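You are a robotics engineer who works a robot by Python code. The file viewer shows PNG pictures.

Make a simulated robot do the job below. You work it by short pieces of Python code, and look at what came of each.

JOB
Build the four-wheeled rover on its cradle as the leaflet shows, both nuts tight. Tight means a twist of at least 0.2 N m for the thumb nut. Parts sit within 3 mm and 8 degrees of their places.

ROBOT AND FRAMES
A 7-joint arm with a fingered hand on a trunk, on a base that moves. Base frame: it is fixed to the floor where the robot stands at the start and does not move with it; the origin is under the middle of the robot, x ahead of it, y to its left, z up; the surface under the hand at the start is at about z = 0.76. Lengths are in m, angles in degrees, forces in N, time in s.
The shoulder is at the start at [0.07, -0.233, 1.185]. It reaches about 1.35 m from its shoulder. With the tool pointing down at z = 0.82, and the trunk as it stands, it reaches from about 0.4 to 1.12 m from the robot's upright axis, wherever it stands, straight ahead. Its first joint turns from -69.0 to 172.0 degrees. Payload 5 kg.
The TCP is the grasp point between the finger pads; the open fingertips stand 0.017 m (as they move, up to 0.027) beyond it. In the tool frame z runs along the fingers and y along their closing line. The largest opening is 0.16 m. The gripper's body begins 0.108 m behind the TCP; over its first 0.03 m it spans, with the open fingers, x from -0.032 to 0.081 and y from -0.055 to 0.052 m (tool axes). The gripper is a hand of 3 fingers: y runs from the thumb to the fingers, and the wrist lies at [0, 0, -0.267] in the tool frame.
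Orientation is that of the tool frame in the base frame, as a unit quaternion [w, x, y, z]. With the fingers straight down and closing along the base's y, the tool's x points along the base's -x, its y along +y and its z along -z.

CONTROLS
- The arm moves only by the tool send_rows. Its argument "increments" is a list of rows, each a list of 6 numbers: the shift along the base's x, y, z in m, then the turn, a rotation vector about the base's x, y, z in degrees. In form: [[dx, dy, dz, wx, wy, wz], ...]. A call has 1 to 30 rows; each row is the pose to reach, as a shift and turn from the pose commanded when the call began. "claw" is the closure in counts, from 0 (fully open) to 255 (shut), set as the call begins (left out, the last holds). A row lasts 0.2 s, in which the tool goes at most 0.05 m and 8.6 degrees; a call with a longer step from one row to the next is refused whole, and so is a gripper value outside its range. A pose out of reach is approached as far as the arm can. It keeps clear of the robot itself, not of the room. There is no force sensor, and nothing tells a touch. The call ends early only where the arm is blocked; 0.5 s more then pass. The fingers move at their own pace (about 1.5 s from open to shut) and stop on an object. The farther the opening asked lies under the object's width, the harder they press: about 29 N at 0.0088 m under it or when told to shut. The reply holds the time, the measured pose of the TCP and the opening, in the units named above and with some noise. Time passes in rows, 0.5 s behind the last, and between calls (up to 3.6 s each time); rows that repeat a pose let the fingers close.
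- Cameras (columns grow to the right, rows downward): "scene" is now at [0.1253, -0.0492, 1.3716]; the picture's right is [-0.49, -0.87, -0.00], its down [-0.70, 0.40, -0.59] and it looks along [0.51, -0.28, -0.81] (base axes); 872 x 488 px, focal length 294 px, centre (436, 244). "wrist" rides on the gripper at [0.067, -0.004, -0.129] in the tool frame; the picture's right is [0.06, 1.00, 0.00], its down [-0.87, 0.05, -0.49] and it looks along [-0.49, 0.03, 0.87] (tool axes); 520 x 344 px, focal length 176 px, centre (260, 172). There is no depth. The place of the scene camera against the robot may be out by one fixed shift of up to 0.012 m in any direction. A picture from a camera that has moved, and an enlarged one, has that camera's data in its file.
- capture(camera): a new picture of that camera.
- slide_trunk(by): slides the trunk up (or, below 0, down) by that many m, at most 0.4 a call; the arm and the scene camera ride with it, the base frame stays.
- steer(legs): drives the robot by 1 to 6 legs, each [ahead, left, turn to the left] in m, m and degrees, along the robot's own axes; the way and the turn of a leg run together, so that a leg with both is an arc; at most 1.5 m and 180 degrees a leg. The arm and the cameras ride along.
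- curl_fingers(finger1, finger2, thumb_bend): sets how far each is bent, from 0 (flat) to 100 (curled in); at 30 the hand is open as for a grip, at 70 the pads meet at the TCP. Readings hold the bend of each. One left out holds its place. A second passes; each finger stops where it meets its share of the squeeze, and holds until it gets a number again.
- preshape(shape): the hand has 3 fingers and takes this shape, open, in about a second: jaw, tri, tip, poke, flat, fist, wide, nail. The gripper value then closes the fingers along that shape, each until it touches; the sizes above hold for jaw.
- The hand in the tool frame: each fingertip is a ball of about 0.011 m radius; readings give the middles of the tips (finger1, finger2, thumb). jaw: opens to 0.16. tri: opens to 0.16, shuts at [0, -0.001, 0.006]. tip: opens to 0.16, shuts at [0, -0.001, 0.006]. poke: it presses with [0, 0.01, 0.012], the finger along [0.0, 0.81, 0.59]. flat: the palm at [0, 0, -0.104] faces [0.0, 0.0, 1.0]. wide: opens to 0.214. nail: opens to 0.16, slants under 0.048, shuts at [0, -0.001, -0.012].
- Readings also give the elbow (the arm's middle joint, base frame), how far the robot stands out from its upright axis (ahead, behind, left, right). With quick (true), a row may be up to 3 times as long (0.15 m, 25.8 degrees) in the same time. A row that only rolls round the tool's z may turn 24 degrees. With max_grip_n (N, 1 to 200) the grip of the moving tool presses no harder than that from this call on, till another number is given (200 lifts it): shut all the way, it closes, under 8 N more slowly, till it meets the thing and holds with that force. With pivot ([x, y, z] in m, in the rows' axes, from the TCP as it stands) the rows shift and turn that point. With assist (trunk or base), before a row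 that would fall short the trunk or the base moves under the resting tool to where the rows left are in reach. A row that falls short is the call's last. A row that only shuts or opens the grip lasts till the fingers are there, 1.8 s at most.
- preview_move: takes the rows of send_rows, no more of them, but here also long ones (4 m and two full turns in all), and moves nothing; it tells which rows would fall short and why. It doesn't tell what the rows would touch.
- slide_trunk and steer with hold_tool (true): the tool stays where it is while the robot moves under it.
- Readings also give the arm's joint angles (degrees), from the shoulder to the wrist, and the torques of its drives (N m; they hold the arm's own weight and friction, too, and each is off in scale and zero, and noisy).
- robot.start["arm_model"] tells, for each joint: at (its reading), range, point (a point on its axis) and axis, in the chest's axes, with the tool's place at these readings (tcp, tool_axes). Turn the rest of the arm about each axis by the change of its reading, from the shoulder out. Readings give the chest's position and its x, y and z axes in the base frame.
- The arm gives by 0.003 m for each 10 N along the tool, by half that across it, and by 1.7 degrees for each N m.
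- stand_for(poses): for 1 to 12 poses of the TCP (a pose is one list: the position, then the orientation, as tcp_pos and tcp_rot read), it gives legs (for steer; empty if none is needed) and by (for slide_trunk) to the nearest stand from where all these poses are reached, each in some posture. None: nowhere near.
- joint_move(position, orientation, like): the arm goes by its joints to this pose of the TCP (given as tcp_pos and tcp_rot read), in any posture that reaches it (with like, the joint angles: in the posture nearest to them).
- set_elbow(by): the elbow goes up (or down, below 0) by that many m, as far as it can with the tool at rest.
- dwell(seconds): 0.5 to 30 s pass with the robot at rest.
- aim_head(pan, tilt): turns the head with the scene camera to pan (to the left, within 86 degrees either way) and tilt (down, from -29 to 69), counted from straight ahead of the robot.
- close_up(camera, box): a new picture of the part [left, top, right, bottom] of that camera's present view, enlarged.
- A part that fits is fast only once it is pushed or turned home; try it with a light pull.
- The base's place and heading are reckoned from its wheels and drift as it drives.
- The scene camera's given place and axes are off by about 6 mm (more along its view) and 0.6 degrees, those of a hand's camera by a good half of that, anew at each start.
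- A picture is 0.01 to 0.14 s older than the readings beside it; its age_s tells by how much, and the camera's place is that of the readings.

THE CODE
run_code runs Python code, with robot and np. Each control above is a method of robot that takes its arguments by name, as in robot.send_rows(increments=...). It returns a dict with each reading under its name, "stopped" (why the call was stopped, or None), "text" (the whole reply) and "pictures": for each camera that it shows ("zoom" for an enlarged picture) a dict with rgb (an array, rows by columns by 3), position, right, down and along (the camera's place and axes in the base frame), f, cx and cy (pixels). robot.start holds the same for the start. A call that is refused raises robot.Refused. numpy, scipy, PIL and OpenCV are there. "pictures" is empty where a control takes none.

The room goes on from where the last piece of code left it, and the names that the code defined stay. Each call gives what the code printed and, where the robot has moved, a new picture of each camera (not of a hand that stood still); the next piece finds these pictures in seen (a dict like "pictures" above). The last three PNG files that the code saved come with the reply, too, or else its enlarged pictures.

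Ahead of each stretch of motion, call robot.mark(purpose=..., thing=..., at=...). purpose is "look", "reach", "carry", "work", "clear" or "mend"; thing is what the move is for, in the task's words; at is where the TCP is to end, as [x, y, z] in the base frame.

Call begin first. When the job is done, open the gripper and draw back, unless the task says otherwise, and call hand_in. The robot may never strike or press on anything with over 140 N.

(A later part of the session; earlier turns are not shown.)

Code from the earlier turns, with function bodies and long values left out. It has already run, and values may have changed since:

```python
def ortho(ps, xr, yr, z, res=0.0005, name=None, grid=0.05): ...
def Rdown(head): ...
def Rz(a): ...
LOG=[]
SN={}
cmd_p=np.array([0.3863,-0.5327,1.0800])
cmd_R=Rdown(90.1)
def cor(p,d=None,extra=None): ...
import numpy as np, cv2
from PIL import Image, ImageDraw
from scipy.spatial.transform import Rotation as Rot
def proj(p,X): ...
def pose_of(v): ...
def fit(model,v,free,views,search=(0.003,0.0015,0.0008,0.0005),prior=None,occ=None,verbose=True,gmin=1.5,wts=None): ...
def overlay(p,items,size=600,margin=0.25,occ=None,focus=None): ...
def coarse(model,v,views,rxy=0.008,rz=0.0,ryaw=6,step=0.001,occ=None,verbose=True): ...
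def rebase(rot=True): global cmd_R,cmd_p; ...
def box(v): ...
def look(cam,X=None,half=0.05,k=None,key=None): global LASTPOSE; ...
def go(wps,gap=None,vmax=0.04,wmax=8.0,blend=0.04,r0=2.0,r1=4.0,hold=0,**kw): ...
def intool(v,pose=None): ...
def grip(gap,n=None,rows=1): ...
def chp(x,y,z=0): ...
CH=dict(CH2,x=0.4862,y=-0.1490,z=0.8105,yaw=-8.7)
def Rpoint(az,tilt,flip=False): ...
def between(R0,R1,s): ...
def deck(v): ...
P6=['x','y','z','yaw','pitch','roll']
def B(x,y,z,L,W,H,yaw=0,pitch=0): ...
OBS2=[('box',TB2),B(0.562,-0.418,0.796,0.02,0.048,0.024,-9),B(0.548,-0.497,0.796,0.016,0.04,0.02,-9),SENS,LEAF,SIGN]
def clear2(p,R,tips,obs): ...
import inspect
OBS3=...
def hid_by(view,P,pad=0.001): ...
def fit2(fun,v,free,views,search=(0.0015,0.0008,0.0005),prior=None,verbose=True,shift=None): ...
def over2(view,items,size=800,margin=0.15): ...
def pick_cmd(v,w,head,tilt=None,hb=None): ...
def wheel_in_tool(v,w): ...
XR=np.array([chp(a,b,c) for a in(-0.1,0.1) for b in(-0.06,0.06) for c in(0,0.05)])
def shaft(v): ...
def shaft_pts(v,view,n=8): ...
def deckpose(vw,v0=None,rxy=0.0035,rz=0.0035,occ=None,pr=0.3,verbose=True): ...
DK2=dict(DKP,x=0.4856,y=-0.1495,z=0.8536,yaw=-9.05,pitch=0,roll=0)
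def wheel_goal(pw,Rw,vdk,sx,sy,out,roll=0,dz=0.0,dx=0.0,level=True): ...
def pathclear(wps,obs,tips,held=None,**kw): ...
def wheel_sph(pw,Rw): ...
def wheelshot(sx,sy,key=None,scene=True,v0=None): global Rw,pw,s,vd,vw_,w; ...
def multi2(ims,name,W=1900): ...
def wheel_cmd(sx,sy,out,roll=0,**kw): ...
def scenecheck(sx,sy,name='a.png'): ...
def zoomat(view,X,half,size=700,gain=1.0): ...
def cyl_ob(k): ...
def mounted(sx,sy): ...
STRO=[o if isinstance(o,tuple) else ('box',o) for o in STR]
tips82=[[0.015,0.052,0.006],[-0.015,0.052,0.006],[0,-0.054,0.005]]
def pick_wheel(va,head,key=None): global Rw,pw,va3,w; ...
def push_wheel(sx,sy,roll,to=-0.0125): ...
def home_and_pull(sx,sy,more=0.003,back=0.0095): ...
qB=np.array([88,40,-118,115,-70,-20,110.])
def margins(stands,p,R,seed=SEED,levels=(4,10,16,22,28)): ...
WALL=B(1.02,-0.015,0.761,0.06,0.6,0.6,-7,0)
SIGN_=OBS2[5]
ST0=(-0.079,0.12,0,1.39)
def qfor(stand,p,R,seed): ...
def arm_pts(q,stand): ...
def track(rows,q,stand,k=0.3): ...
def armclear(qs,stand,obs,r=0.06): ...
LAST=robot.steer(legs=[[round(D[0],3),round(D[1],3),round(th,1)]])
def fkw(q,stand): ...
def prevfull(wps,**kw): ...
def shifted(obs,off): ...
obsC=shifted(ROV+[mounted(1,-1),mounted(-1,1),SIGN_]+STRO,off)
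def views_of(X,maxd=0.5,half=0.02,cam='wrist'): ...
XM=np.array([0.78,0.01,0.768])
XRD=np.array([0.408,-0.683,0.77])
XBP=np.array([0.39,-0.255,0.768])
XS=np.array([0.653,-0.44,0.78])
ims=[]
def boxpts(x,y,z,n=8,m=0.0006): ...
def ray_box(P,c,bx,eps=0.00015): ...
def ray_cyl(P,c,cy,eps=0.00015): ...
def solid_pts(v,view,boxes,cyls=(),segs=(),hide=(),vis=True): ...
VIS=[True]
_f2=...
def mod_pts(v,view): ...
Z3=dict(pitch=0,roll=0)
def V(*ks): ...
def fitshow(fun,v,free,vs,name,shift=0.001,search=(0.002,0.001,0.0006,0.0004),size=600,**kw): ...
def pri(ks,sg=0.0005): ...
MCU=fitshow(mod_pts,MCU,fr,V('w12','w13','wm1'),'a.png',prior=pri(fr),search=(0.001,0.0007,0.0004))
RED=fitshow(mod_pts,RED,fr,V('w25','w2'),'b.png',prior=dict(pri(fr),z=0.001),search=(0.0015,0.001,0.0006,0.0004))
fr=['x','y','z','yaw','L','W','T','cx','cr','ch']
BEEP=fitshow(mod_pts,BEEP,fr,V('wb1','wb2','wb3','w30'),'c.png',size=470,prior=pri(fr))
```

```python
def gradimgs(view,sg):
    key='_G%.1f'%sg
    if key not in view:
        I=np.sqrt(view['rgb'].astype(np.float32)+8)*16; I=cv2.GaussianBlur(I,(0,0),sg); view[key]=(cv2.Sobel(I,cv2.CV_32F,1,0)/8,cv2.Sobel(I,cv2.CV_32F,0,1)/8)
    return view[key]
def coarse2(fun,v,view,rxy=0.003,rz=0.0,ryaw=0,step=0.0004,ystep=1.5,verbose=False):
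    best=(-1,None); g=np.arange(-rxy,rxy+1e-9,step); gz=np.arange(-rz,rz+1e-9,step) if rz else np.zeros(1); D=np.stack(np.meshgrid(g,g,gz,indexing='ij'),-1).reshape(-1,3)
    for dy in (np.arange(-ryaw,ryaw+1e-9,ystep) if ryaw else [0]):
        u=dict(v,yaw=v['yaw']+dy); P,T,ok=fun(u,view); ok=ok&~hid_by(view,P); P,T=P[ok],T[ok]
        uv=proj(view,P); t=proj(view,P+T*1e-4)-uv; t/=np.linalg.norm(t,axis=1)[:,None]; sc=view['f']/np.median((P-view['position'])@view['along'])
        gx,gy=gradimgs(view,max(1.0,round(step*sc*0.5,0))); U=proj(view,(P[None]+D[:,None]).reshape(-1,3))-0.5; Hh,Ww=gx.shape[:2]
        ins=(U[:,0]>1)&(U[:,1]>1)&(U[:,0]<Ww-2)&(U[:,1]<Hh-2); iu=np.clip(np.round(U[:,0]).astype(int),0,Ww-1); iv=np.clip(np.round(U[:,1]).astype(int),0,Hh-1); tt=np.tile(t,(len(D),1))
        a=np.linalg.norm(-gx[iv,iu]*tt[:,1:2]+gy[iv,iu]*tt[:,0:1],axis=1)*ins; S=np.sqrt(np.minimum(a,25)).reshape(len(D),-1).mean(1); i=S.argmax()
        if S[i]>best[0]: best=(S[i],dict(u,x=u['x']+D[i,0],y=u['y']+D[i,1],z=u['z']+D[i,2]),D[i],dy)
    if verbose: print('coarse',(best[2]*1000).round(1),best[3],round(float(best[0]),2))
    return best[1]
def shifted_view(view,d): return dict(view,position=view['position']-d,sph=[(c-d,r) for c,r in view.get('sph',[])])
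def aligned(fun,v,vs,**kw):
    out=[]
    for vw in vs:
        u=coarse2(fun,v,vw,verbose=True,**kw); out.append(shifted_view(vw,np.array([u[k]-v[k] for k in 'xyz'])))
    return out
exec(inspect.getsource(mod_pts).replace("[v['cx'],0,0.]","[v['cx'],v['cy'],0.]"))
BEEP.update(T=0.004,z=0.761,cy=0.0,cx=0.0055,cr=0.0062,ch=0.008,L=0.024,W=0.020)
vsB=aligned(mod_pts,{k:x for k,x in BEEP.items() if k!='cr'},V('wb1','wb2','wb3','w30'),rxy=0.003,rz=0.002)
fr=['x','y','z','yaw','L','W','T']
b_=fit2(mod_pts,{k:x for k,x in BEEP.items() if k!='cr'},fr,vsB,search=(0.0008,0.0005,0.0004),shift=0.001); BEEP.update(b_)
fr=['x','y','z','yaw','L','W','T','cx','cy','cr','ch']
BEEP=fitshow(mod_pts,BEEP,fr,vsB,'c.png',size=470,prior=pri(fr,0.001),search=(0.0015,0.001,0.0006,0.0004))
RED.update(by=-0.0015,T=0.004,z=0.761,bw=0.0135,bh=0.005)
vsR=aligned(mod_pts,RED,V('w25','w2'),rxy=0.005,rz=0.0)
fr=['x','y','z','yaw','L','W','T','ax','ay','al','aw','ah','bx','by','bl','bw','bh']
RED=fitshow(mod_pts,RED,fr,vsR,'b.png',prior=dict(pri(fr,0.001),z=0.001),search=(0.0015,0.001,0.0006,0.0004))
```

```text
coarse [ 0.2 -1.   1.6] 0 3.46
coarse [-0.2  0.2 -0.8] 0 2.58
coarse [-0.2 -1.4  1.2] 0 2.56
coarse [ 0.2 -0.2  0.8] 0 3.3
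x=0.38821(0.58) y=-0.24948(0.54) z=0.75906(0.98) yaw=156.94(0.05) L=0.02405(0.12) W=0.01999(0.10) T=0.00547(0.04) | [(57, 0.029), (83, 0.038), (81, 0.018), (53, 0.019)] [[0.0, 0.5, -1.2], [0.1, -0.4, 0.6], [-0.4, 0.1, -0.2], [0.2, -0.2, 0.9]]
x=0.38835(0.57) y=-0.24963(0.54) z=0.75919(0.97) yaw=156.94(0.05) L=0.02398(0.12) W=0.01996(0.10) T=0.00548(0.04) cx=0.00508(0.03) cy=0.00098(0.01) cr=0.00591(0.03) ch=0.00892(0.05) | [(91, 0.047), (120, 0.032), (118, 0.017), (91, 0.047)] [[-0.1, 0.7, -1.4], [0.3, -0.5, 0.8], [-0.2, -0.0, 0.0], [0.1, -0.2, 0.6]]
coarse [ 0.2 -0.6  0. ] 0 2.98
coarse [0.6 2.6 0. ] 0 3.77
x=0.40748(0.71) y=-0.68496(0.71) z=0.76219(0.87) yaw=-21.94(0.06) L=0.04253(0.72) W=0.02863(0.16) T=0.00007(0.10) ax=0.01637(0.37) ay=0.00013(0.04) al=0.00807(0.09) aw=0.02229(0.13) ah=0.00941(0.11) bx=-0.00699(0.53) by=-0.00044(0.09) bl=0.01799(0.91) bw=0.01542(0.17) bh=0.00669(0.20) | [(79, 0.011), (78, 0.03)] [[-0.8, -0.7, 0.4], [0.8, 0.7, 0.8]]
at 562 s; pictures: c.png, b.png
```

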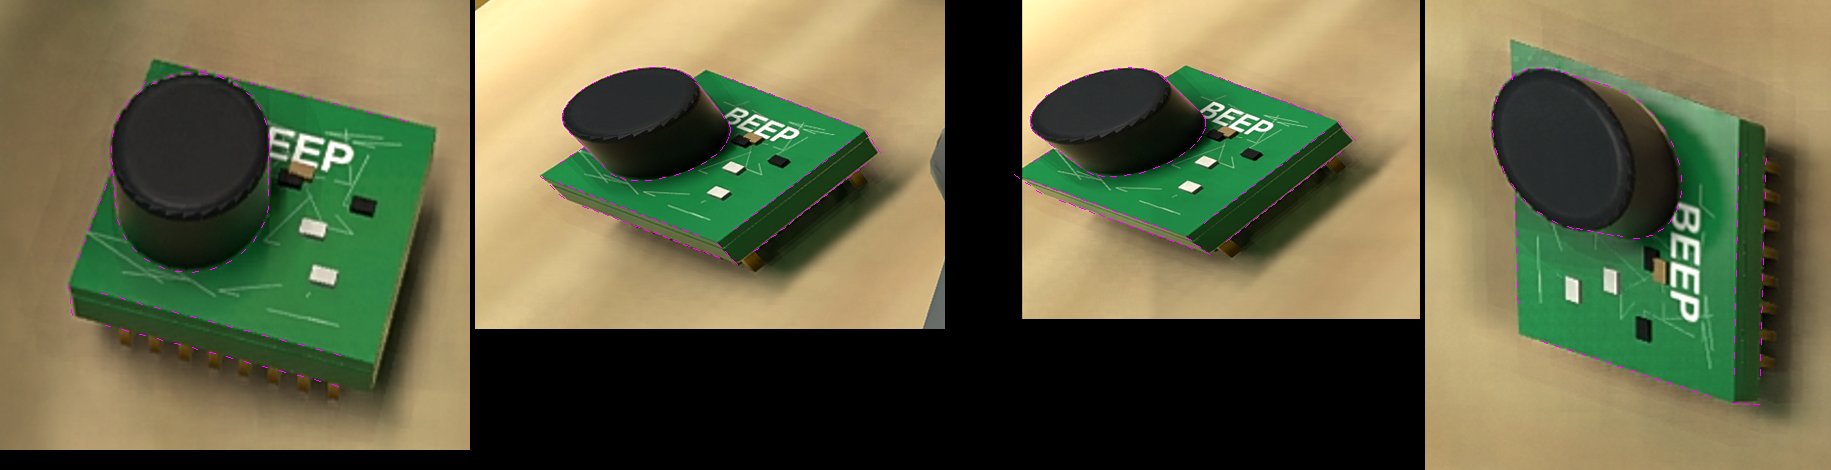

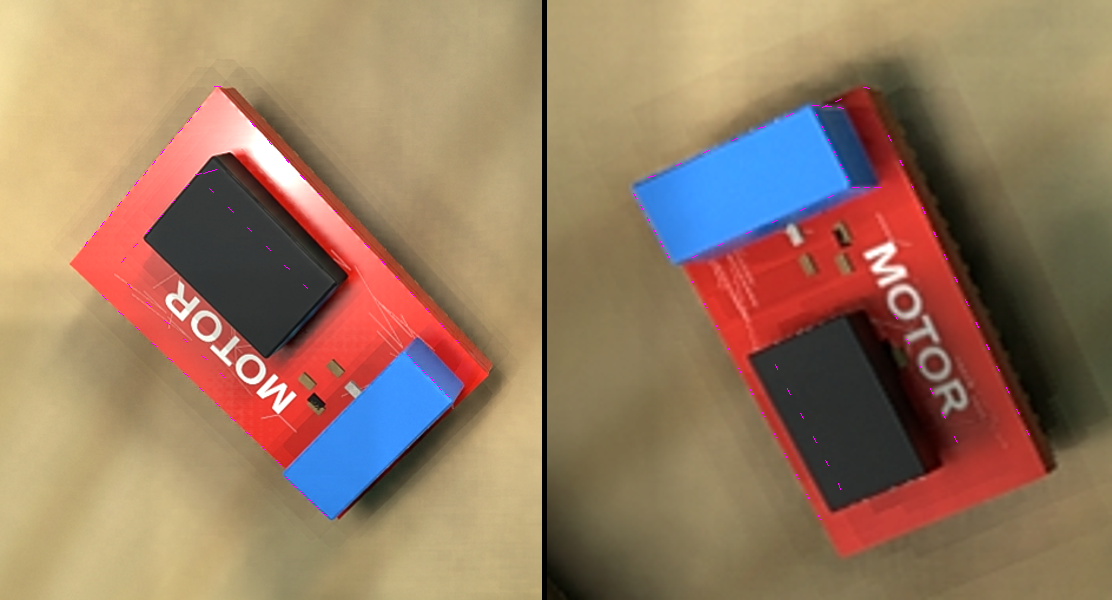

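```python
def jtips(gap): h=gap/2+0.011; return [[0.015,h-0.0005,0.006],[-0.015,h-0.0005,0.006],[0,-h-0.001,0.0048]]
for hd in (-5,175):
    p=np.array([0.7836,0.0082,0.761+0.0137+0.006]); R=Rdown(hd)
    print(hd,[clear2(p,R,jtips(g),STRO+[SIGN_,B(0.705,0.087,0.761,0.14,0.03,0.012,-9,0)]) for g in (0.052,0.058)],[qfor(st,p,R,qB) for st in [ST0,(-0.06,0.16,0,1.39)]])
pb=cmd_p-cmd_R[:,2]*0.035+[0,0,0.008]
for hd in (20,50):
    wps=[(pb,cmd_R,0.025),(np.array([0.59,0.0,0.92]),between(cmd_R,Rpoint(-8,66),0.2)),(np.array([0.70,0.2,1.03]),Rpoint(-8,62)),(np.array([0.71,0.33,1.05]),Rdown(hd))]
    print(prevfull(wps,blend=0.07),pathclear(wps,obsC+[mounted(1,1)],tips82,blend=0.07).min(0))
multi2([zoomat(cor(SN['s_w2']),chp(0,0,0.03),0.12,400)],'a.png')
```

```text
-5 [[61, 7, 87, 41], [58, 6, 87, 41]] [(22, array([  86.,   20., -116.,   75.,  -62.,    3.,  151.])), (22, array([  86.,   25., -116.,   79.,  -62.,    1.,  151.]))]
175 [[56, -2, 50, 26], [54, -5, 50, 26]] [(22, array([  90.,   18., -125.,   76.,  -56.,    8.,  -24.])), (22, array([  90.,   22., -125.,   81.,  -55.,    6.,  -25.]))]
(17, 'every row is in reach') [ -1  32 113  33 148  52  86  12]
(18, 'every row is in reach') [ -1  32 114  33 148  52  86  12]
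at 562 s; pictures: scene, wrist, a.png
```

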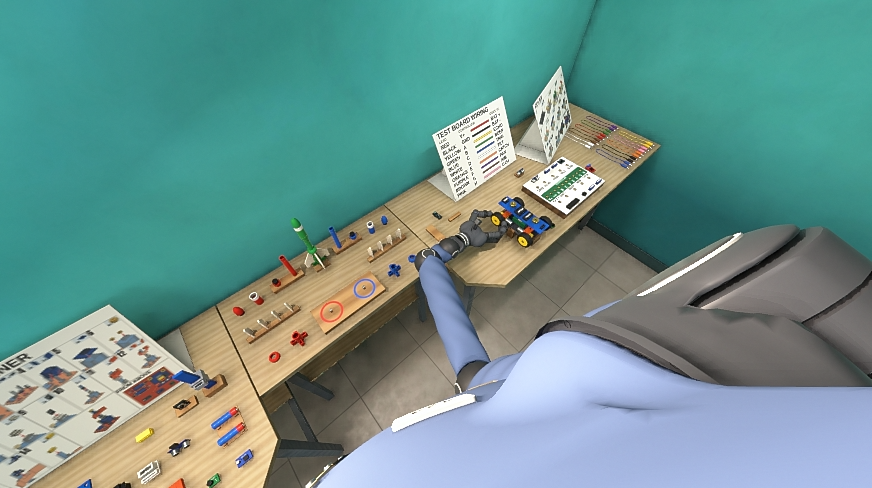

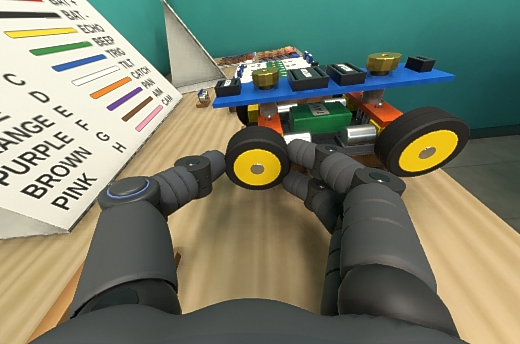

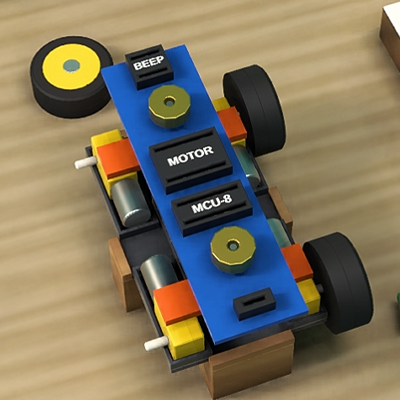

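```python
robot.mark(purpose='clear',thing='wheel',at=[0.71,0.33,1.05])
grip(0.066,rows=1)
wps=[(pb,cmd_R,0.025),(np.array([0.59,0.0,0.92]),between(cmd_R,Rpoint(-8,66),0.2)),(np.array([0.70,0.2,1.03]),Rpoint(-8,62)),(np.array([0.71,0.33,1.05]),Rdown(20))]
r=go(wps,blend=0.07,wmax=7); print(r['elbow'])
s=look('scene',XR,0.03,k=6,key='s_4w')
multi2([zoomat(s,chp(0,0,0.02),0.14,900)],'a.png')
```

```text
t 563.1 tcp [0.5634, -0.0834, 0.8168] err mm [ 0.3  0.6 -0.8] deg [0.39 0.07 0.09] gap 0.0651 [54.0, 54.0, 53.0] [[0.0152, 0.0437, 0.0059], [-0.0148, 0.0429, 0.0057], [-0.0004, -0.045, 0.0058]]
   q [7.8, -5.9, 13.4, 76.8, 64.9, -2.3, 103.3] tq [25.91, 2.49, -5.24, 20.62, 0.38, 1.29, -0.15] chest [0.1536, 0.7198, 1.5285]
t 571.4 tcp [0.7099, 0.3305, 1.0497] err mm [-0.1  0.5 -0.3] deg [ 0.09 -0.07 -0.21] gap 0.0656 [54.0, 54.0, 53.0] [[0.0152, 0.0437, 0.0059], [-0.0148, 0.0429, 0.0057], [-0.0004, -0.045, 0.0058]]
   q [83.3, 40.1, -95.5, 113.7, -83.0, -8.9, 122.8] tq [45.44, 1.72, 15.46, 4.9, 0.21, -0.16, -0.15] chest [0.1568, 0.7177, 1.5267]
[0.4402, 0.012, 1.4705]
at 571 s; pictures: scene, wrist, a.png
```

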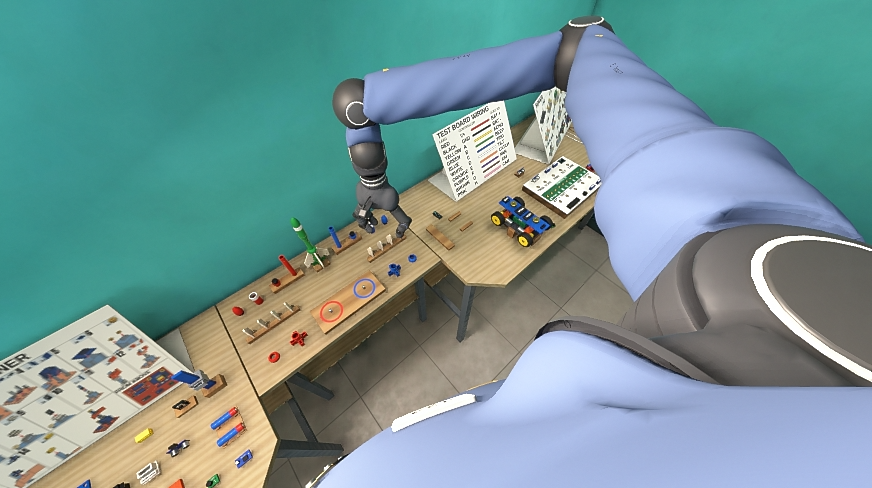

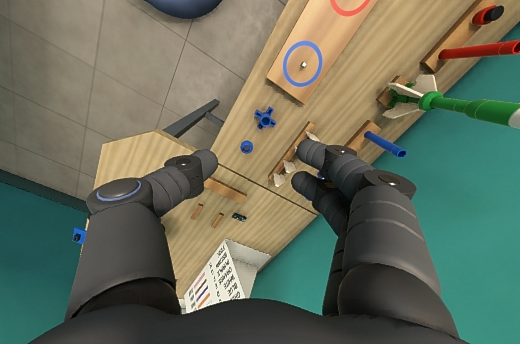

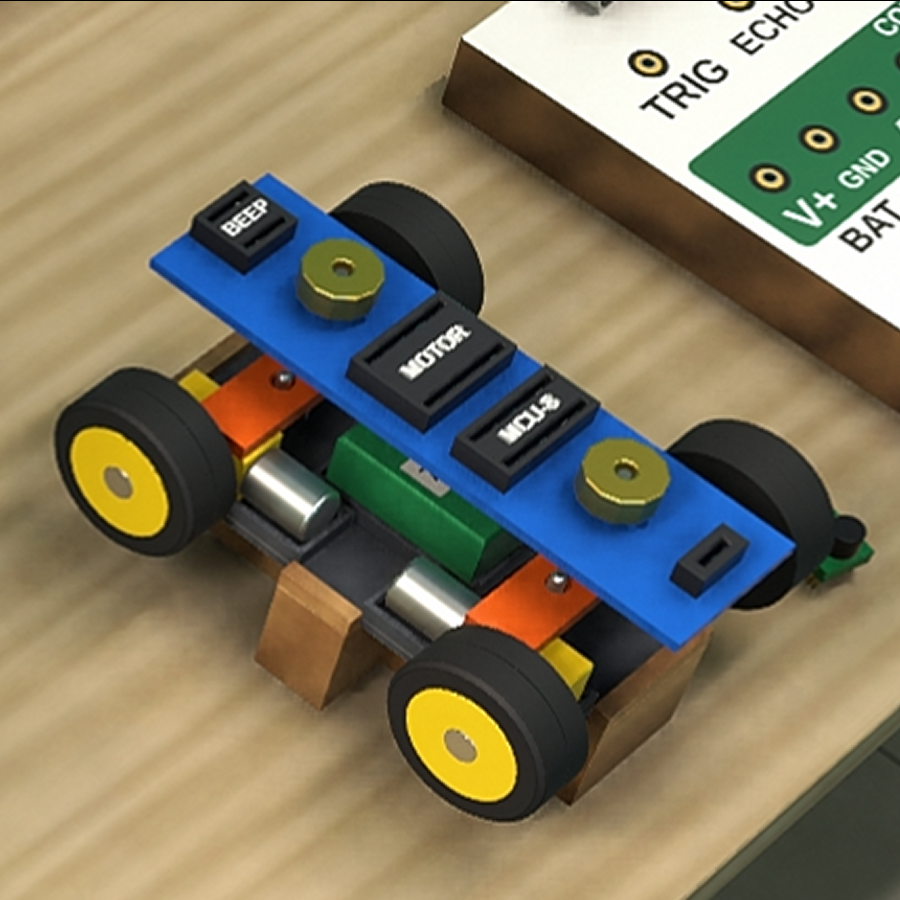

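```python
poses={'mcu':([0.7836,0.008,0.781],-5),'mcuS':(chp(-0.02,0,0.068),81),'beep':([0.388,-0.25,0.781],157),'beepS':(chp(0.091,0,0.068),81),'red':([0.407,-0.685,0.781],-22),'red2':([0.407,-0.685,0.781],158),'sens':([0.65,-0.44,0.795],171),'sensS':(chp(-0.093,0,0.08),171),'sensS2':(chp(-0.093,0,0.08),-9)}
for st in [(-0.079,0.12,0,1.39),(-0.09,0.06,0,1.39),(-0.09,0.06,0,1.42)]:
    print(st,{k:(lambda m:(m[0],int(m[1][4]),int(m[1][6])) if m[0] else 0)(qfor(st,np.array(p),Rdown(h),qB)) for k,(p,h) in poses.items()})
robot.mark(purpose='reach',thing='MCU module',at=[0.7836,0.008,0.781])
bx,by,bh=LAST['robot x, y, heading']; th=0-bh; D=Rz(-bh-th/2)@np.array([-0.079-bx,0.12-by,0])/np.sinc(np.radians(th)/2/np.pi); print(D,th)
LAST=robot.steer(legs=[[round(D[0],3),round(D[1],3),round(th,1)]]); LOG.append(LAST); print(LAST['stopped'],LAST['robot x, y, heading'],LAST['tcp_pos'])
LAST=robot.slide_trunk(by=-0.125); LOG.append(LAST); print(LAST['text'])
rebase()
s=look('scene',np.vstack([XR,[0.78,0.01,0.77],[0.388,-0.25,0.77]]),0.04,k=6,key='sB1')
vs_=coarse(deck,dict(DK2,yaw=-8.7),[s],rxy=0.02,ryaw=2,step=0.002); vs_=fit(deck,vs_,['x','y','yaw'],[s],search=(0.002,0.001,0.0007))
multi2([overlay(s,[(deck,vs_)],size=900,margin=0.5)],'a.png')
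```

```text
(-0.079, 0.12, 0, 1.39) {'mcu': (22, -62, 152), 'mcuS': (16, -68, 82), 'beep': (16, -55, -10), 'beepS': (22, -62, 74), 'red': (22, -57, 116), 'red2': (22, -57, -64), 'sens': (22, -57, -51), 'sensS': (4, -58, 1), 'sensS2': (4, -76, 180)}
(-0.09, 0.06, 0, 1.39) {'mcu': (22, -62, 154), 'mcuS': (16, -68, 89), 'beep': (16, -55, -1), 'beepS': (22, -62, 79), 'red': (22, -57, 122), 'red2': (22, -57, -58), 'sens': (22, -57, -45), 'sensS': (4, -57, 9), 'sensS2': (4, -78, 187)}
(-0.09, 0.06, 0, 1.42) {'mcu': (22, -62, 152), 'mcuS': (16, -66, 87), 'beep': (16, -53, -3), 'beepS': (22, -62, 77), 'red': (28, -54, 122), 'red2': (28, -54, -58), 'sens': (22, -55, -46), 'sensS': (10, -54, 7), 'sensS2': (10, -74, 185)}
[-0.1182 -0.6448  0.    ] 20.6
None [-0.075, 0.1254, 0.2] [0.5839, -0.0487, 1.05]
clock: 578.0
tcp_pos: [0.5839, -0.0482, 0.9253]
tcp_rot: [0.0, 0.419, 0.908, 0.002]
finger_gap: 0.0656
shape: jaw
bend: [54.0, 54.0, 53.0]
fingertips: [[0.0152, 0.0437, 0.0059], [-0.0148, 0.0429, 0.0057], [-0.0004, -0.045, 0.0058]]
joint angles: [83.3, 40.2, -95.5, 113.6, -82.9, -9.0, 122.7]
joint torques: [45.94, 1.94, 14.91, 5.39, 0.24, -0.36, -0.15]
elbow: [0.4403, -0.4434, 1.3445]
trunk travel left (down, up): [-0.792, 0.148]
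robot x, y, heading: [-0.075, 0.1258, 0.2]
stands out: [0.744, 0.28, 0.28, 0.655]
chest position: [-0.0713, 0.1189, 1.4019]
chest axes: [[1.0, -0.0005, -0.0044], [0.0005, 1.0, 0.0038], [0.0044, -0.0038, 1.0]]
head pan, tilt: [-29.4, 53.9]
rebase [-125.46 -377.85 -125.06] [ 0.19 -0.17 20.26]
coarse [-0. 10.  0.] 0.0 5.84
x=0.4838(0.06) y=-0.1385(0.05) yaw=-8.55(0.04) | n,med mm [(428, 0.22)]
at 578 s; pictures: scene, wrist, a.png
```

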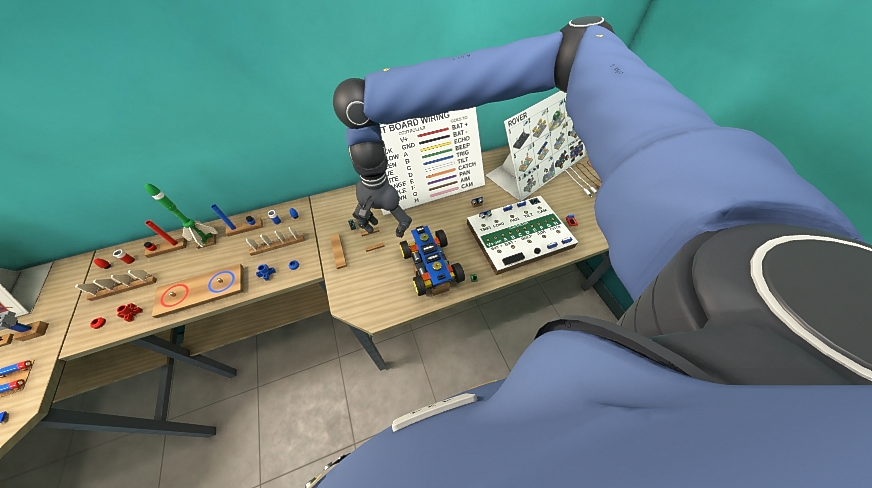

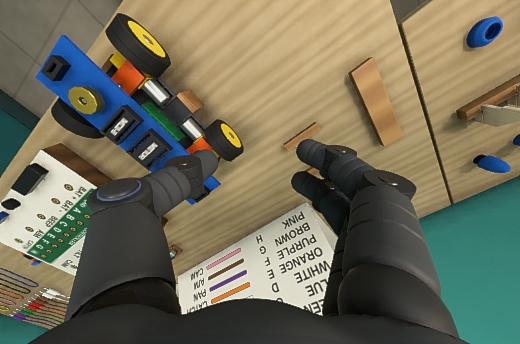

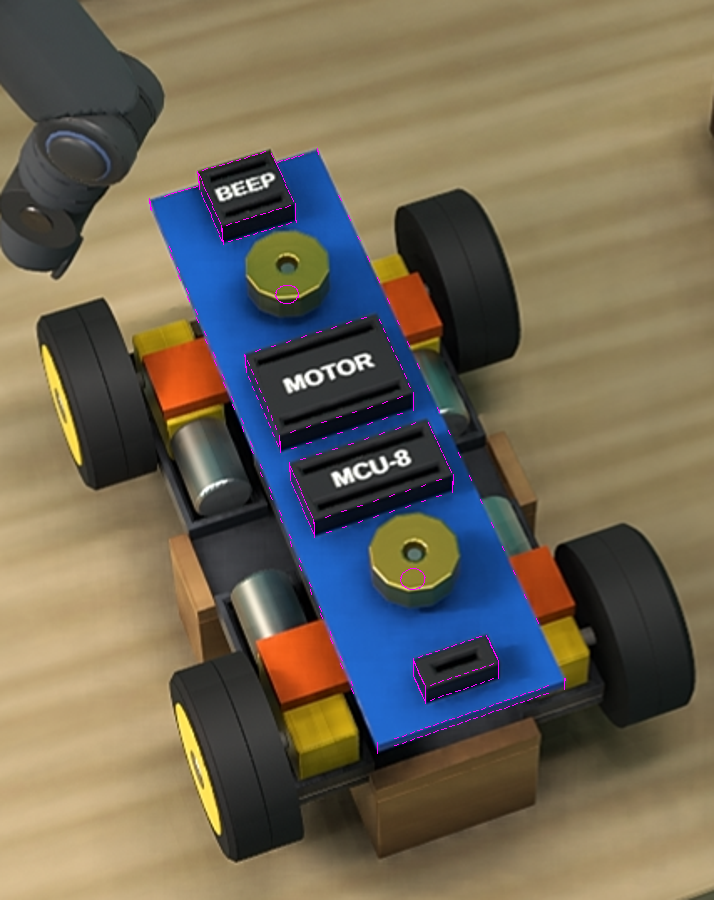

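```python
w=look('wrist',XR+[0,0.011,0],0.02,k=6,key='wB1')
vd=deckpose(w,dict(vs_,z=0.8536))
s2=look('scene',np.array([[0.35,-0.33,0.78],[0.6,-0.66,0.8],[0.40,-0.69,0.77],[0.66,-0.43,0.78],[0.388,-0.24,0.77]]),0.04,k=6,key='sB2')
tb=coarse(box,dict(OBS2[0][1],y=OBS2[0][1]['y']+0.011),[s2],rxy=0.006,ryaw=0,step=0.001); tb=fit(box,tb,['x','y','yaw'],[s2])
tb0=fit(box,OBS2[0][1],['x','y','yaw'],[cor(SN['s_full2'])])
RED.update(T=0.0054,hp=0.006,z=0.761,L=0.042,W=0.028,ax=0.0168,ay=0,al=0.008,aw=0.022,ah=0.009,bx=-0.007,by=0.002,bl=0.018,bw=0.013,bh=0.006)
r_=coarse2(mod_pts,dict(RED,y=RED['y']+0.011),s2,rxy=0.006,verbose=True); r_=fit2(mod_pts,r_,['x','y','yaw'],[s2],search=(0.001,0.0007))
b_=coarse2(mod_pts,dict(BEEP,z=0.7605,y=BEEP['y']+0.011),s2,rxy=0.006,verbose=True); b_=fit2(mod_pts,b_,['x','y','yaw'],[s2],search=(0.001,0.0007))
print('red',r_['x']-RED['x'],r_['y']-RED['y'],'beep',b_['x']-BEEP['x'],b_['y']-BEEP['y'])
multi2([over2(s2,[(mod_pts,r_)],600,1.6),over2(s2,[(mod_pts,b_)],500,1.2),zoomat(s2,XS+[0,0.011,0],0.06,600)],'a.png')
```

```text
x=0.4844(0.03) y=-0.1396(0.06) z=0.8531(0.08) yaw=-8.61(0.04) pitch=-0.11(0.05) roll=-0.39(0.14) | n,med mm [(316, 0.05)]
coarse [-1.  1.  0.] 0 3.11
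x=0.4573(0.23) y=-0.4738(0.17) yaw=-8.61(0.12) | n,med mm [(45, 0.23)]
x=0.4564(0.43) y=-0.4830(0.38) yaw=-8.56(0.17) | n,med mm [(50, 0.45)]
coarse [ 0.8 -0.4  0. ] 0 4.15
x=0.40815(0.05) y=-0.67436(0.06) yaw=-22.49(0.24) | [(164, 0.185)] 
coarse [-0.8 -1.2  0. ] 0 4.07
x=0.38757(0.05) y=-0.23971(0.05) yaw=156.63(0.37) | [(118, 0.147)] 
red 0.000668302778501273 0.010599223423622406 beep -0.0007876615941727616 0.009917959346272959
at 578 s; pictures: a.png
```

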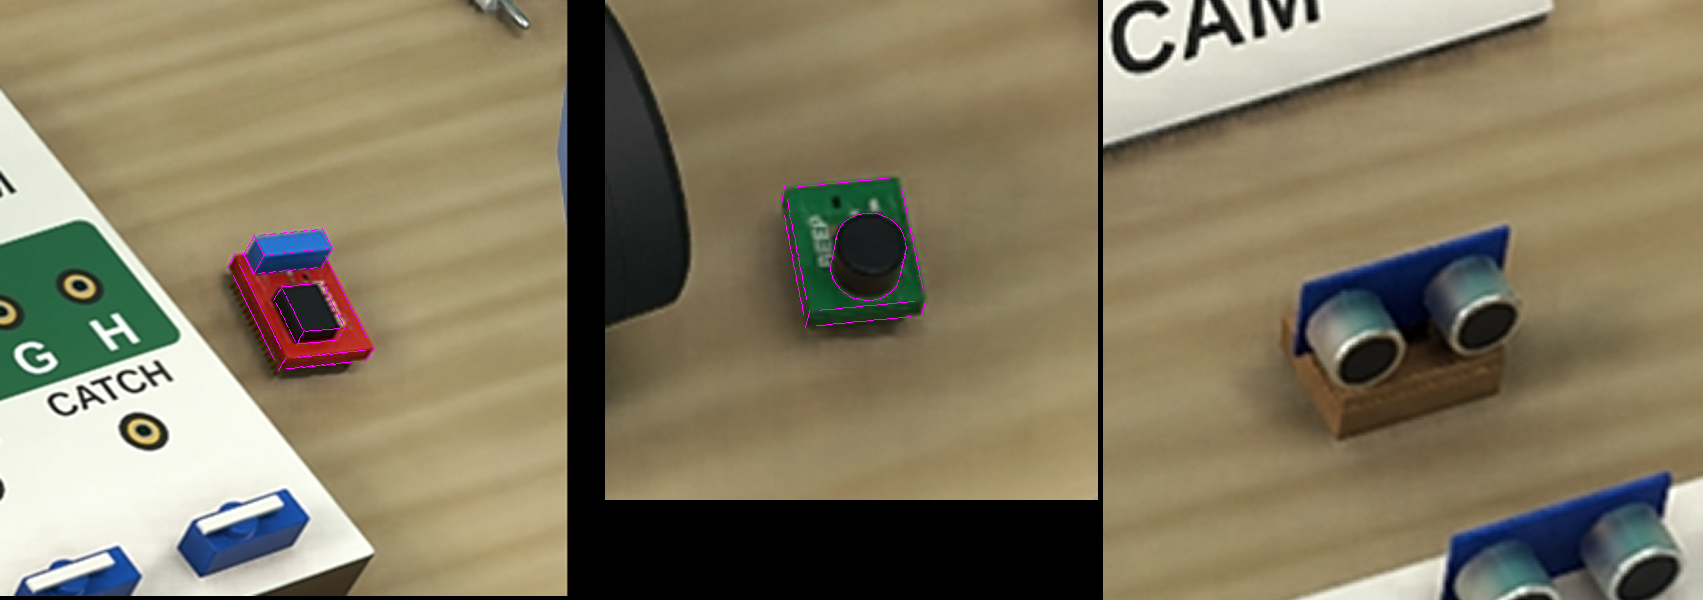

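```python
OFF=np.array([-0.0007,0.0103,0])
CH['x']=0.4844; CH['y']=-0.1393; CH['yaw']=-8.6; print(chp(0,0,0))
DK2.update(x=0.4843,y=-0.1394,yaw=-8.6,z=0.8534); XR=np.array([chp(a,b,c) for a in(-0.1,0.1) for b in(-0.06,0.06) for c in(0,0.05)])
ROV=[B(0.4843,-0.1393,0.761,0.18,0.10,0.071,-8.6,0),B(0.4862,-0.1397,0.83,0.205,0.056,0.0425,-8.6,0)]+[mounted(a,b) for a in(-1,1) for b in(-1,1)]
OBSN=shifted(OBS3[:5]+OBS2[3:]+STRO+[WALL,B(0.705,0.087,0.761,0.14,0.03,0.012,-9,0)],OFF)
for m in (MCU,RED,BEEP): m['x']+=OFF[0]; m['y']+=OFF[1]
MCU.update(z=0.7612,T=0.0054); BEEP.update(z=0.7608)
def modpick(v,flip=False,above=0.0022):
    """end grip, fingers on the marked end; ball centres 'above' over the board's top"""
    hd=v['yaw']+(180 if flip else 0); return np.array([v['x'],v['y'],v['z']+v['hp']+v['T']+above+0.0058]),Rdown(hd)
pp,Rp=modpick(MCU); ph=pp+[0,0,0.028]
wps=[(pp+[-0.05,-0.005,0.10],between(cmd_R,Rp,0.85)),(pp+[0,0,0.055],Rp),(ph,Rp)]
print(pathclear(wps,ROV[:2]+OBSN,jtips(0.06)).min(0)); n,t=prevfull(wps+[(pp,Rp)]); print(t)
if 'every' in t:
    robot.mark(purpose='reach',thing='MCU module',at=pp.tolist())
    go(wps,gap=0.056)
    w=look('wrist',np.array([[MCU['x'],MCU['y'],0.77]]),0.055,k=6,key='wm2')
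    vm=coarse2(mod_pts,MCU,w,rxy=0.003,rz=0.002,verbose=True); vm=fit2(mod_pts,vm,['x','y','z','yaw'],[w],search=(0.0008,0.0005,0.0003))
    multi2([over2(dict(w,rgb=np.clip(w['rgb']*1.5,0,255).astype(np.uint8)),[(mod_pts,vm)],1300,0.5)],'a.png')
```

```text
[ 0.4844 -0.1393  0.8115]
[ 78  55 278 313 393 323 420 351 481  88  69  26 127  50]
every row is in reach
t 580.9 tcp [0.7828, 0.0183, 0.8075] err mm [-0.1 -0.2 -1.1] deg [-0.07  0.25  0.28] gap 0.0544 [56.0, 56.0, 56.0] [[0.0151, 0.0384, 0.0056], [-0.0149, 0.0378, 0.0075], [0.0001, -0.039, 0.0046]]
   q [83.0, 21.5, -107.8, 75.4, -68.8, -1.4, 149.3] tq [57.84, 1.12, 14.38, 3.19, 0.14, -0.35, -0.13] chest [-0.0698, 0.1203, 1.4053]
coarse [-1.8 -0.2 -0.4] 0 4.12
x=0.78113(0.02) y=0.01824(0.05) z=0.76073(0.12) yaw=-4.81(0.07) | [(110, 0.037)]
at 581 s; pictures: scene, wrist, a.png
```

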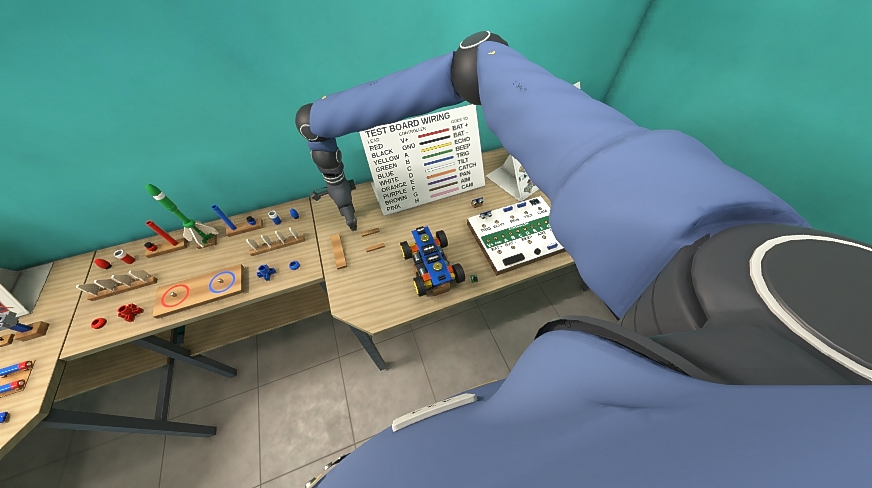

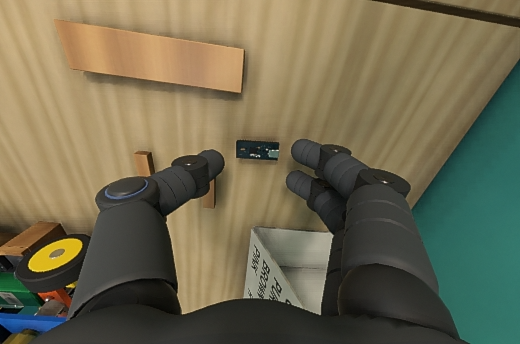

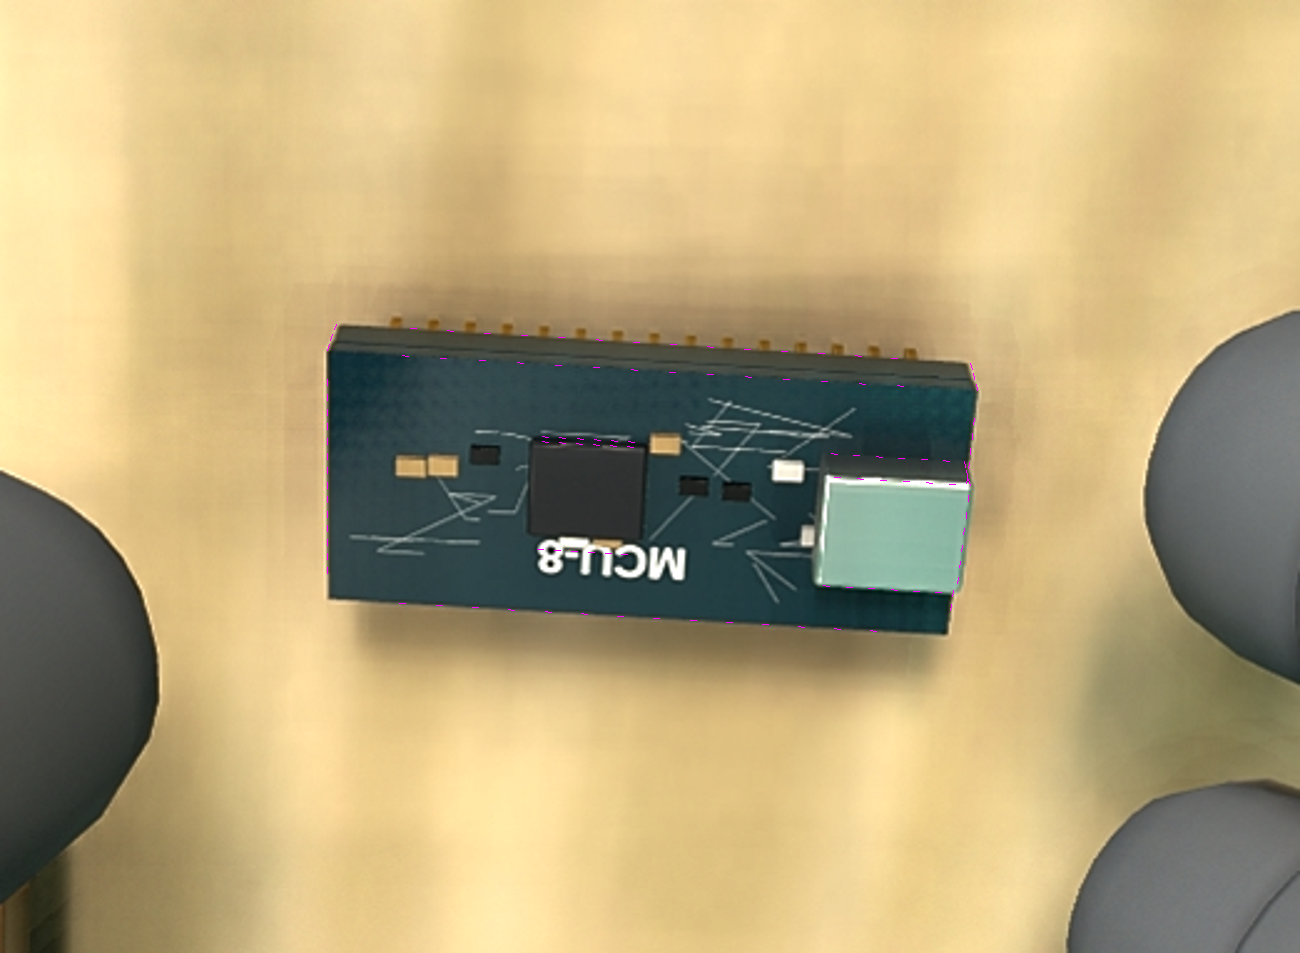

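```python
exec(inspect.getsource(solid_pts).replace("ok.append((f.max(1)>0.12)&(np.abs(f).min(1)>0.1))","ok.append(((f.max(1)>0.12)&((f.min(1)<0.01)|(f.min(1)>0.1)))|((f.max(1)>0.04)&(f.min(1)<-0.1)))"))
fr=['x','y','z','yaw','W','T','ax','al','aw','ah','bx','by','bl','bw','bh']
vm=fit2(mod_pts,vm,fr,[w],search=(0.0006,0.0004,0.0003),prior=pri(fr,0.00015)); MCU=dict(vm)
def mod_cmd(v,w,above=0.003,yo=0.0005,flip=False):
    p,R=modpick(v,flip,above); p=p-R[:,1]*yo; return cmd_p+(p-w['tool'][0]),R@w['tool'][1].T@cmd_R
pp,Rp=mod_cmd(vm,w); print(pp,np.degrees(Rot.from_matrix(Rp@cmd_R.T).as_rotvec()))
go([(pp+[0,0,0.012],Rp,0.015),(pp,Rp,0.008)],r0=1.5,r1=2,blend=0.01)
w=look('wrist',np.array([[vm['x'],vm['y'],0.77]]),0.045,k=6,key='wm3')
vm=coarse2(mod_pts,vm,w,rxy=0.002,rz=0.002); vm=fit2(mod_pts,vm,['x','y','z','yaw'],[w],search=(0.0008,0.0005,0.0003))
def mod_in_tool(v,w):
    p,R=intool(v,w['tool']); top=p+R[:,2]*(v['hp']+v['T']); M=np.array([[0,1,0],[1,0,0],[0,0,-1.]]); 
    if R[1,0]<0: M=M@Rz(180)
    print('board top centre in tool mm',(top*1000).round(2),'turn about tool xyz',np.degrees(Rot.from_matrix(R@M.T).as_rotvec()).round(2)); return p,R,top
_,_,top=mod_in_tool(vm,w)
if abs(top[0])<0.0012 and abs(top[1])<0.002 and abs(top[2]-0.0088)<0.0012:
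    grip(0.028,12,rows=3)
    w=look('wrist',np.array([[vm['x'],vm['y'],0.77]]),0.045,k=6,key='wm4')
    vm=coarse2(mod_pts,vm,w,rxy=0.002,rz=0.001,ryaw=3); vm=fit2(mod_pts,vm,P6,[w],search=(0.0008,0.0005,0.0003),prior=dict(pitch=2,roll=2))
    pw,Rw,top=mod_in_tool(vm,w)
def bright(view,g=1.5): return dict(view,rgb=np.clip(view['rgb']*g,0,255).astype(np.uint8))
multi2([over2(bright(w),[(mod_pts,vm)],1200,0.5)],'a.png')
```

```text
x=0.78113(0.02) y=0.01822(0.07) z=0.76080(0.19) yaw=-4.80(0.08) W=0.01804(0.04) T=0.00528(0.10) ax=0.01649(0.05) al=0.00984(0.08) aw=0.00790(0.06) ah=0.00406(0.08) bx=-0.00394(0.04) by=0.00012(0.05) bl=0.00790(0.06) bw=0.00776(0.08) bh=0.00078(0.13) | [(133, 0.03)] 
[0.7823 0.0189 0.7822] [ 0.0071 -0.1969  0.0037]
t 582.2 tcp [0.7831, 0.0182, 0.7811] err mm [ 0.8 -0.7 -1.1] deg [-0.08  0.44  0.28] gap 0.0544 [56.0, 56.0, 56.0] [[0.0151, 0.0384, 0.0056], [-0.0149, 0.0378, 0.0075], [0.0001, -0.039, 0.0046]]
   q [81.2, 20.9, -108.0, 73.5, -67.5, -2.2, 148.1] tq [58.51, 0.53, 13.74, 3.29, 0.23, -0.37, -0.12] chest [-0.0699, 0.1203, 1.4053]
x=0.78150(0.01) y=0.02040(0.04) z=0.76026(0.09) yaw=-4.76(0.06) | [(129, 0.034)] 
board top centre in tool mm [0.92 0.3  9.7 ] turn about tool xyz [-0.19  0.04 -0.03]
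t 583.6 tcp [0.7826, 0.0184, 0.7838] err mm [ 0.3 -0.5  1.6] deg [-0.08  0.44  0.28] gap 0.0321 [62.0, 64.0, 63.0] [[0.0158, 0.0273, 0.0057], [-0.015, 0.023, 0.0045], [-0.0003, -0.0237, 0.0035]]
   q [81.3, 21.0, -108.0, 73.5, -67.6, -2.1, 148.1] tq [54.64, 0.55, 12.2, 3.41, 0.12, -0.18, -0.16] chest [-0.0703, 0.1204, 1.4054]
x=0.78292(0.20) y=0.01839(0.13) z=0.76243(0.22) yaw=-0.72(0.43) pitch=-0.31(0.94) roll=0.22(0.29) | [(79, 0.035)] 
board top centre in tool mm [ 0.01  0.04 10.45] turn about tool xyz [-0.44  0.2  -4.02]
at 584 s; pictures: scene, wrist, a.png
```

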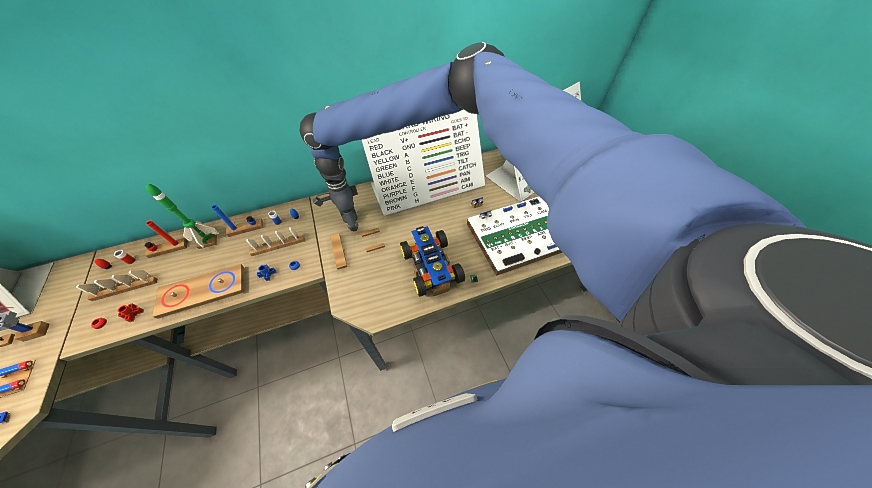

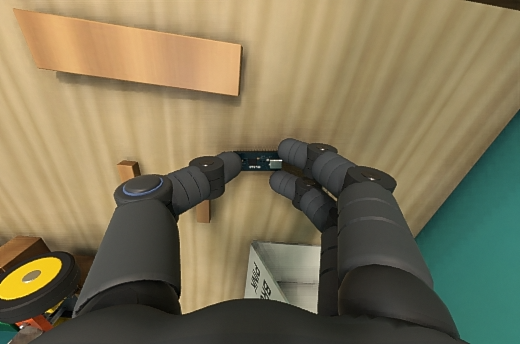

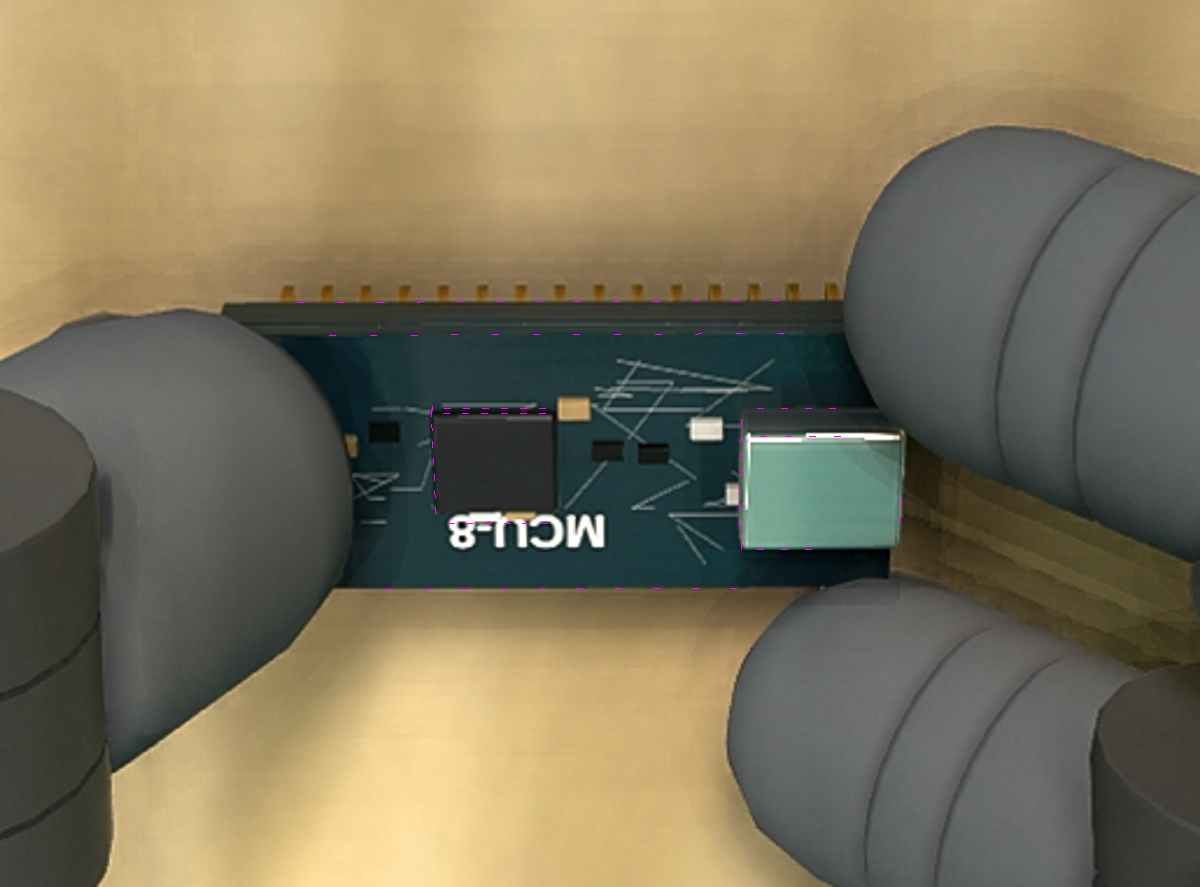

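```python
def ntips(gap): h=gap/2+0.011; return [[0.015,h-0.0007,-0.0117],[-0.015,h-0.0007,-0.0117],[0,-h-0.0015,-0.013]]
p1=np.array([0.765,0.04,0.835]); print(clear2(p1,Rdown(45),jtips(0.16),OBSN))
robot.mark(purpose='mend',thing='MCU module',at=[0.7815,0.0195,0.77])
grip(0.054,rows=1)
go([(cmd_p+[0,0,0.025],cmd_R,0.02),(p1,Rdown(45))],blend=0.02,r0=1.5,r1=2,quiet=True)
LAST=robot.preshape(shape='nail'); LOG.append(LAST)
ph=np.array([0.7815,0.019,0.797])
wps=[(ph+[-0.004,0.006,0.02],Rdown(75)),(ph,Rdown(88),0.02)]
print(pathclear(wps,OBSN,jtips(0.10)).min(0))
go(wps,gap=0.030,blend=0.02,wmax=6,max_grip_n=8)
w=look('wrist',np.array([[0.7815,0.019,0.77]]),0.05,k=6,key='wm5')
vm=coarse2(mod_pts,dict(MCU,x=0.782,y=0.019,yaw=-2),w,rxy=0.003,rz=0.0016,ryaw=4.5,verbose=True); vm=fit2(mod_pts,vm,['x','y','z','yaw'],[w],search=(0.0008,0.0005,0.0003))
multi2([over2(bright(w),[(mod_pts,vm)],1100,0.6)],'a.png')
```

```text
[322, 362, 446, 425, 522, 367, 523, 106, 59, 51, 138, 60]
t 584.6 tcp [0.7807, 0.0179, 0.7818] err mm [-1.6 -1.  -0.4] deg [-0.08  0.44  0.28] gap 0.0538 [57.0, 57.0, 56.0] [[0.0148, 0.037, 0.0066], [-0.0149, 0.0368, 0.0057], [-0.0003, -0.0398, 0.0051]]
   q [81.2, 21.0, -108.0, 73.6, -67.5, -2.2, 148.1] tq [58.48, 1.08, 13.97, 3.43, 0.18, -0.4, -0.13] chest [-0.0699, 0.1203, 1.4053]
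[329 368 449 449 543 354 503  34  71  38 154   6]
t 590.7 tcp [0.7818, 0.0175, 0.7962] err mm [ 0.3 -1.5 -0.8] deg [-0.11  0.    0.17] gap 0.0307 [68.0, 68.0, 53.0] [[0.0151, 0.025, -0.0103], [-0.0148, 0.0259, -0.013], [-0.0001, -0.0273, -0.0133]]
   q [91.2, 18.0, -124.3, 78.0, -57.0, 7.3, 63.8] tq [59.12, 1.02, 12.92, 0.53, -0.01, -0.23, -0.09] chest [-0.0702, 0.1203, 1.3962]
coarse [-2.6 -0.2 -1.2] 0.0 2.97
x=0.77891(0.07) y=0.01886(0.01) z=0.76110(0.24) yaw=-1.45(0.06) | [(86, 0.021)]
at 591 s; pictures: scene, wrist, a.png
```

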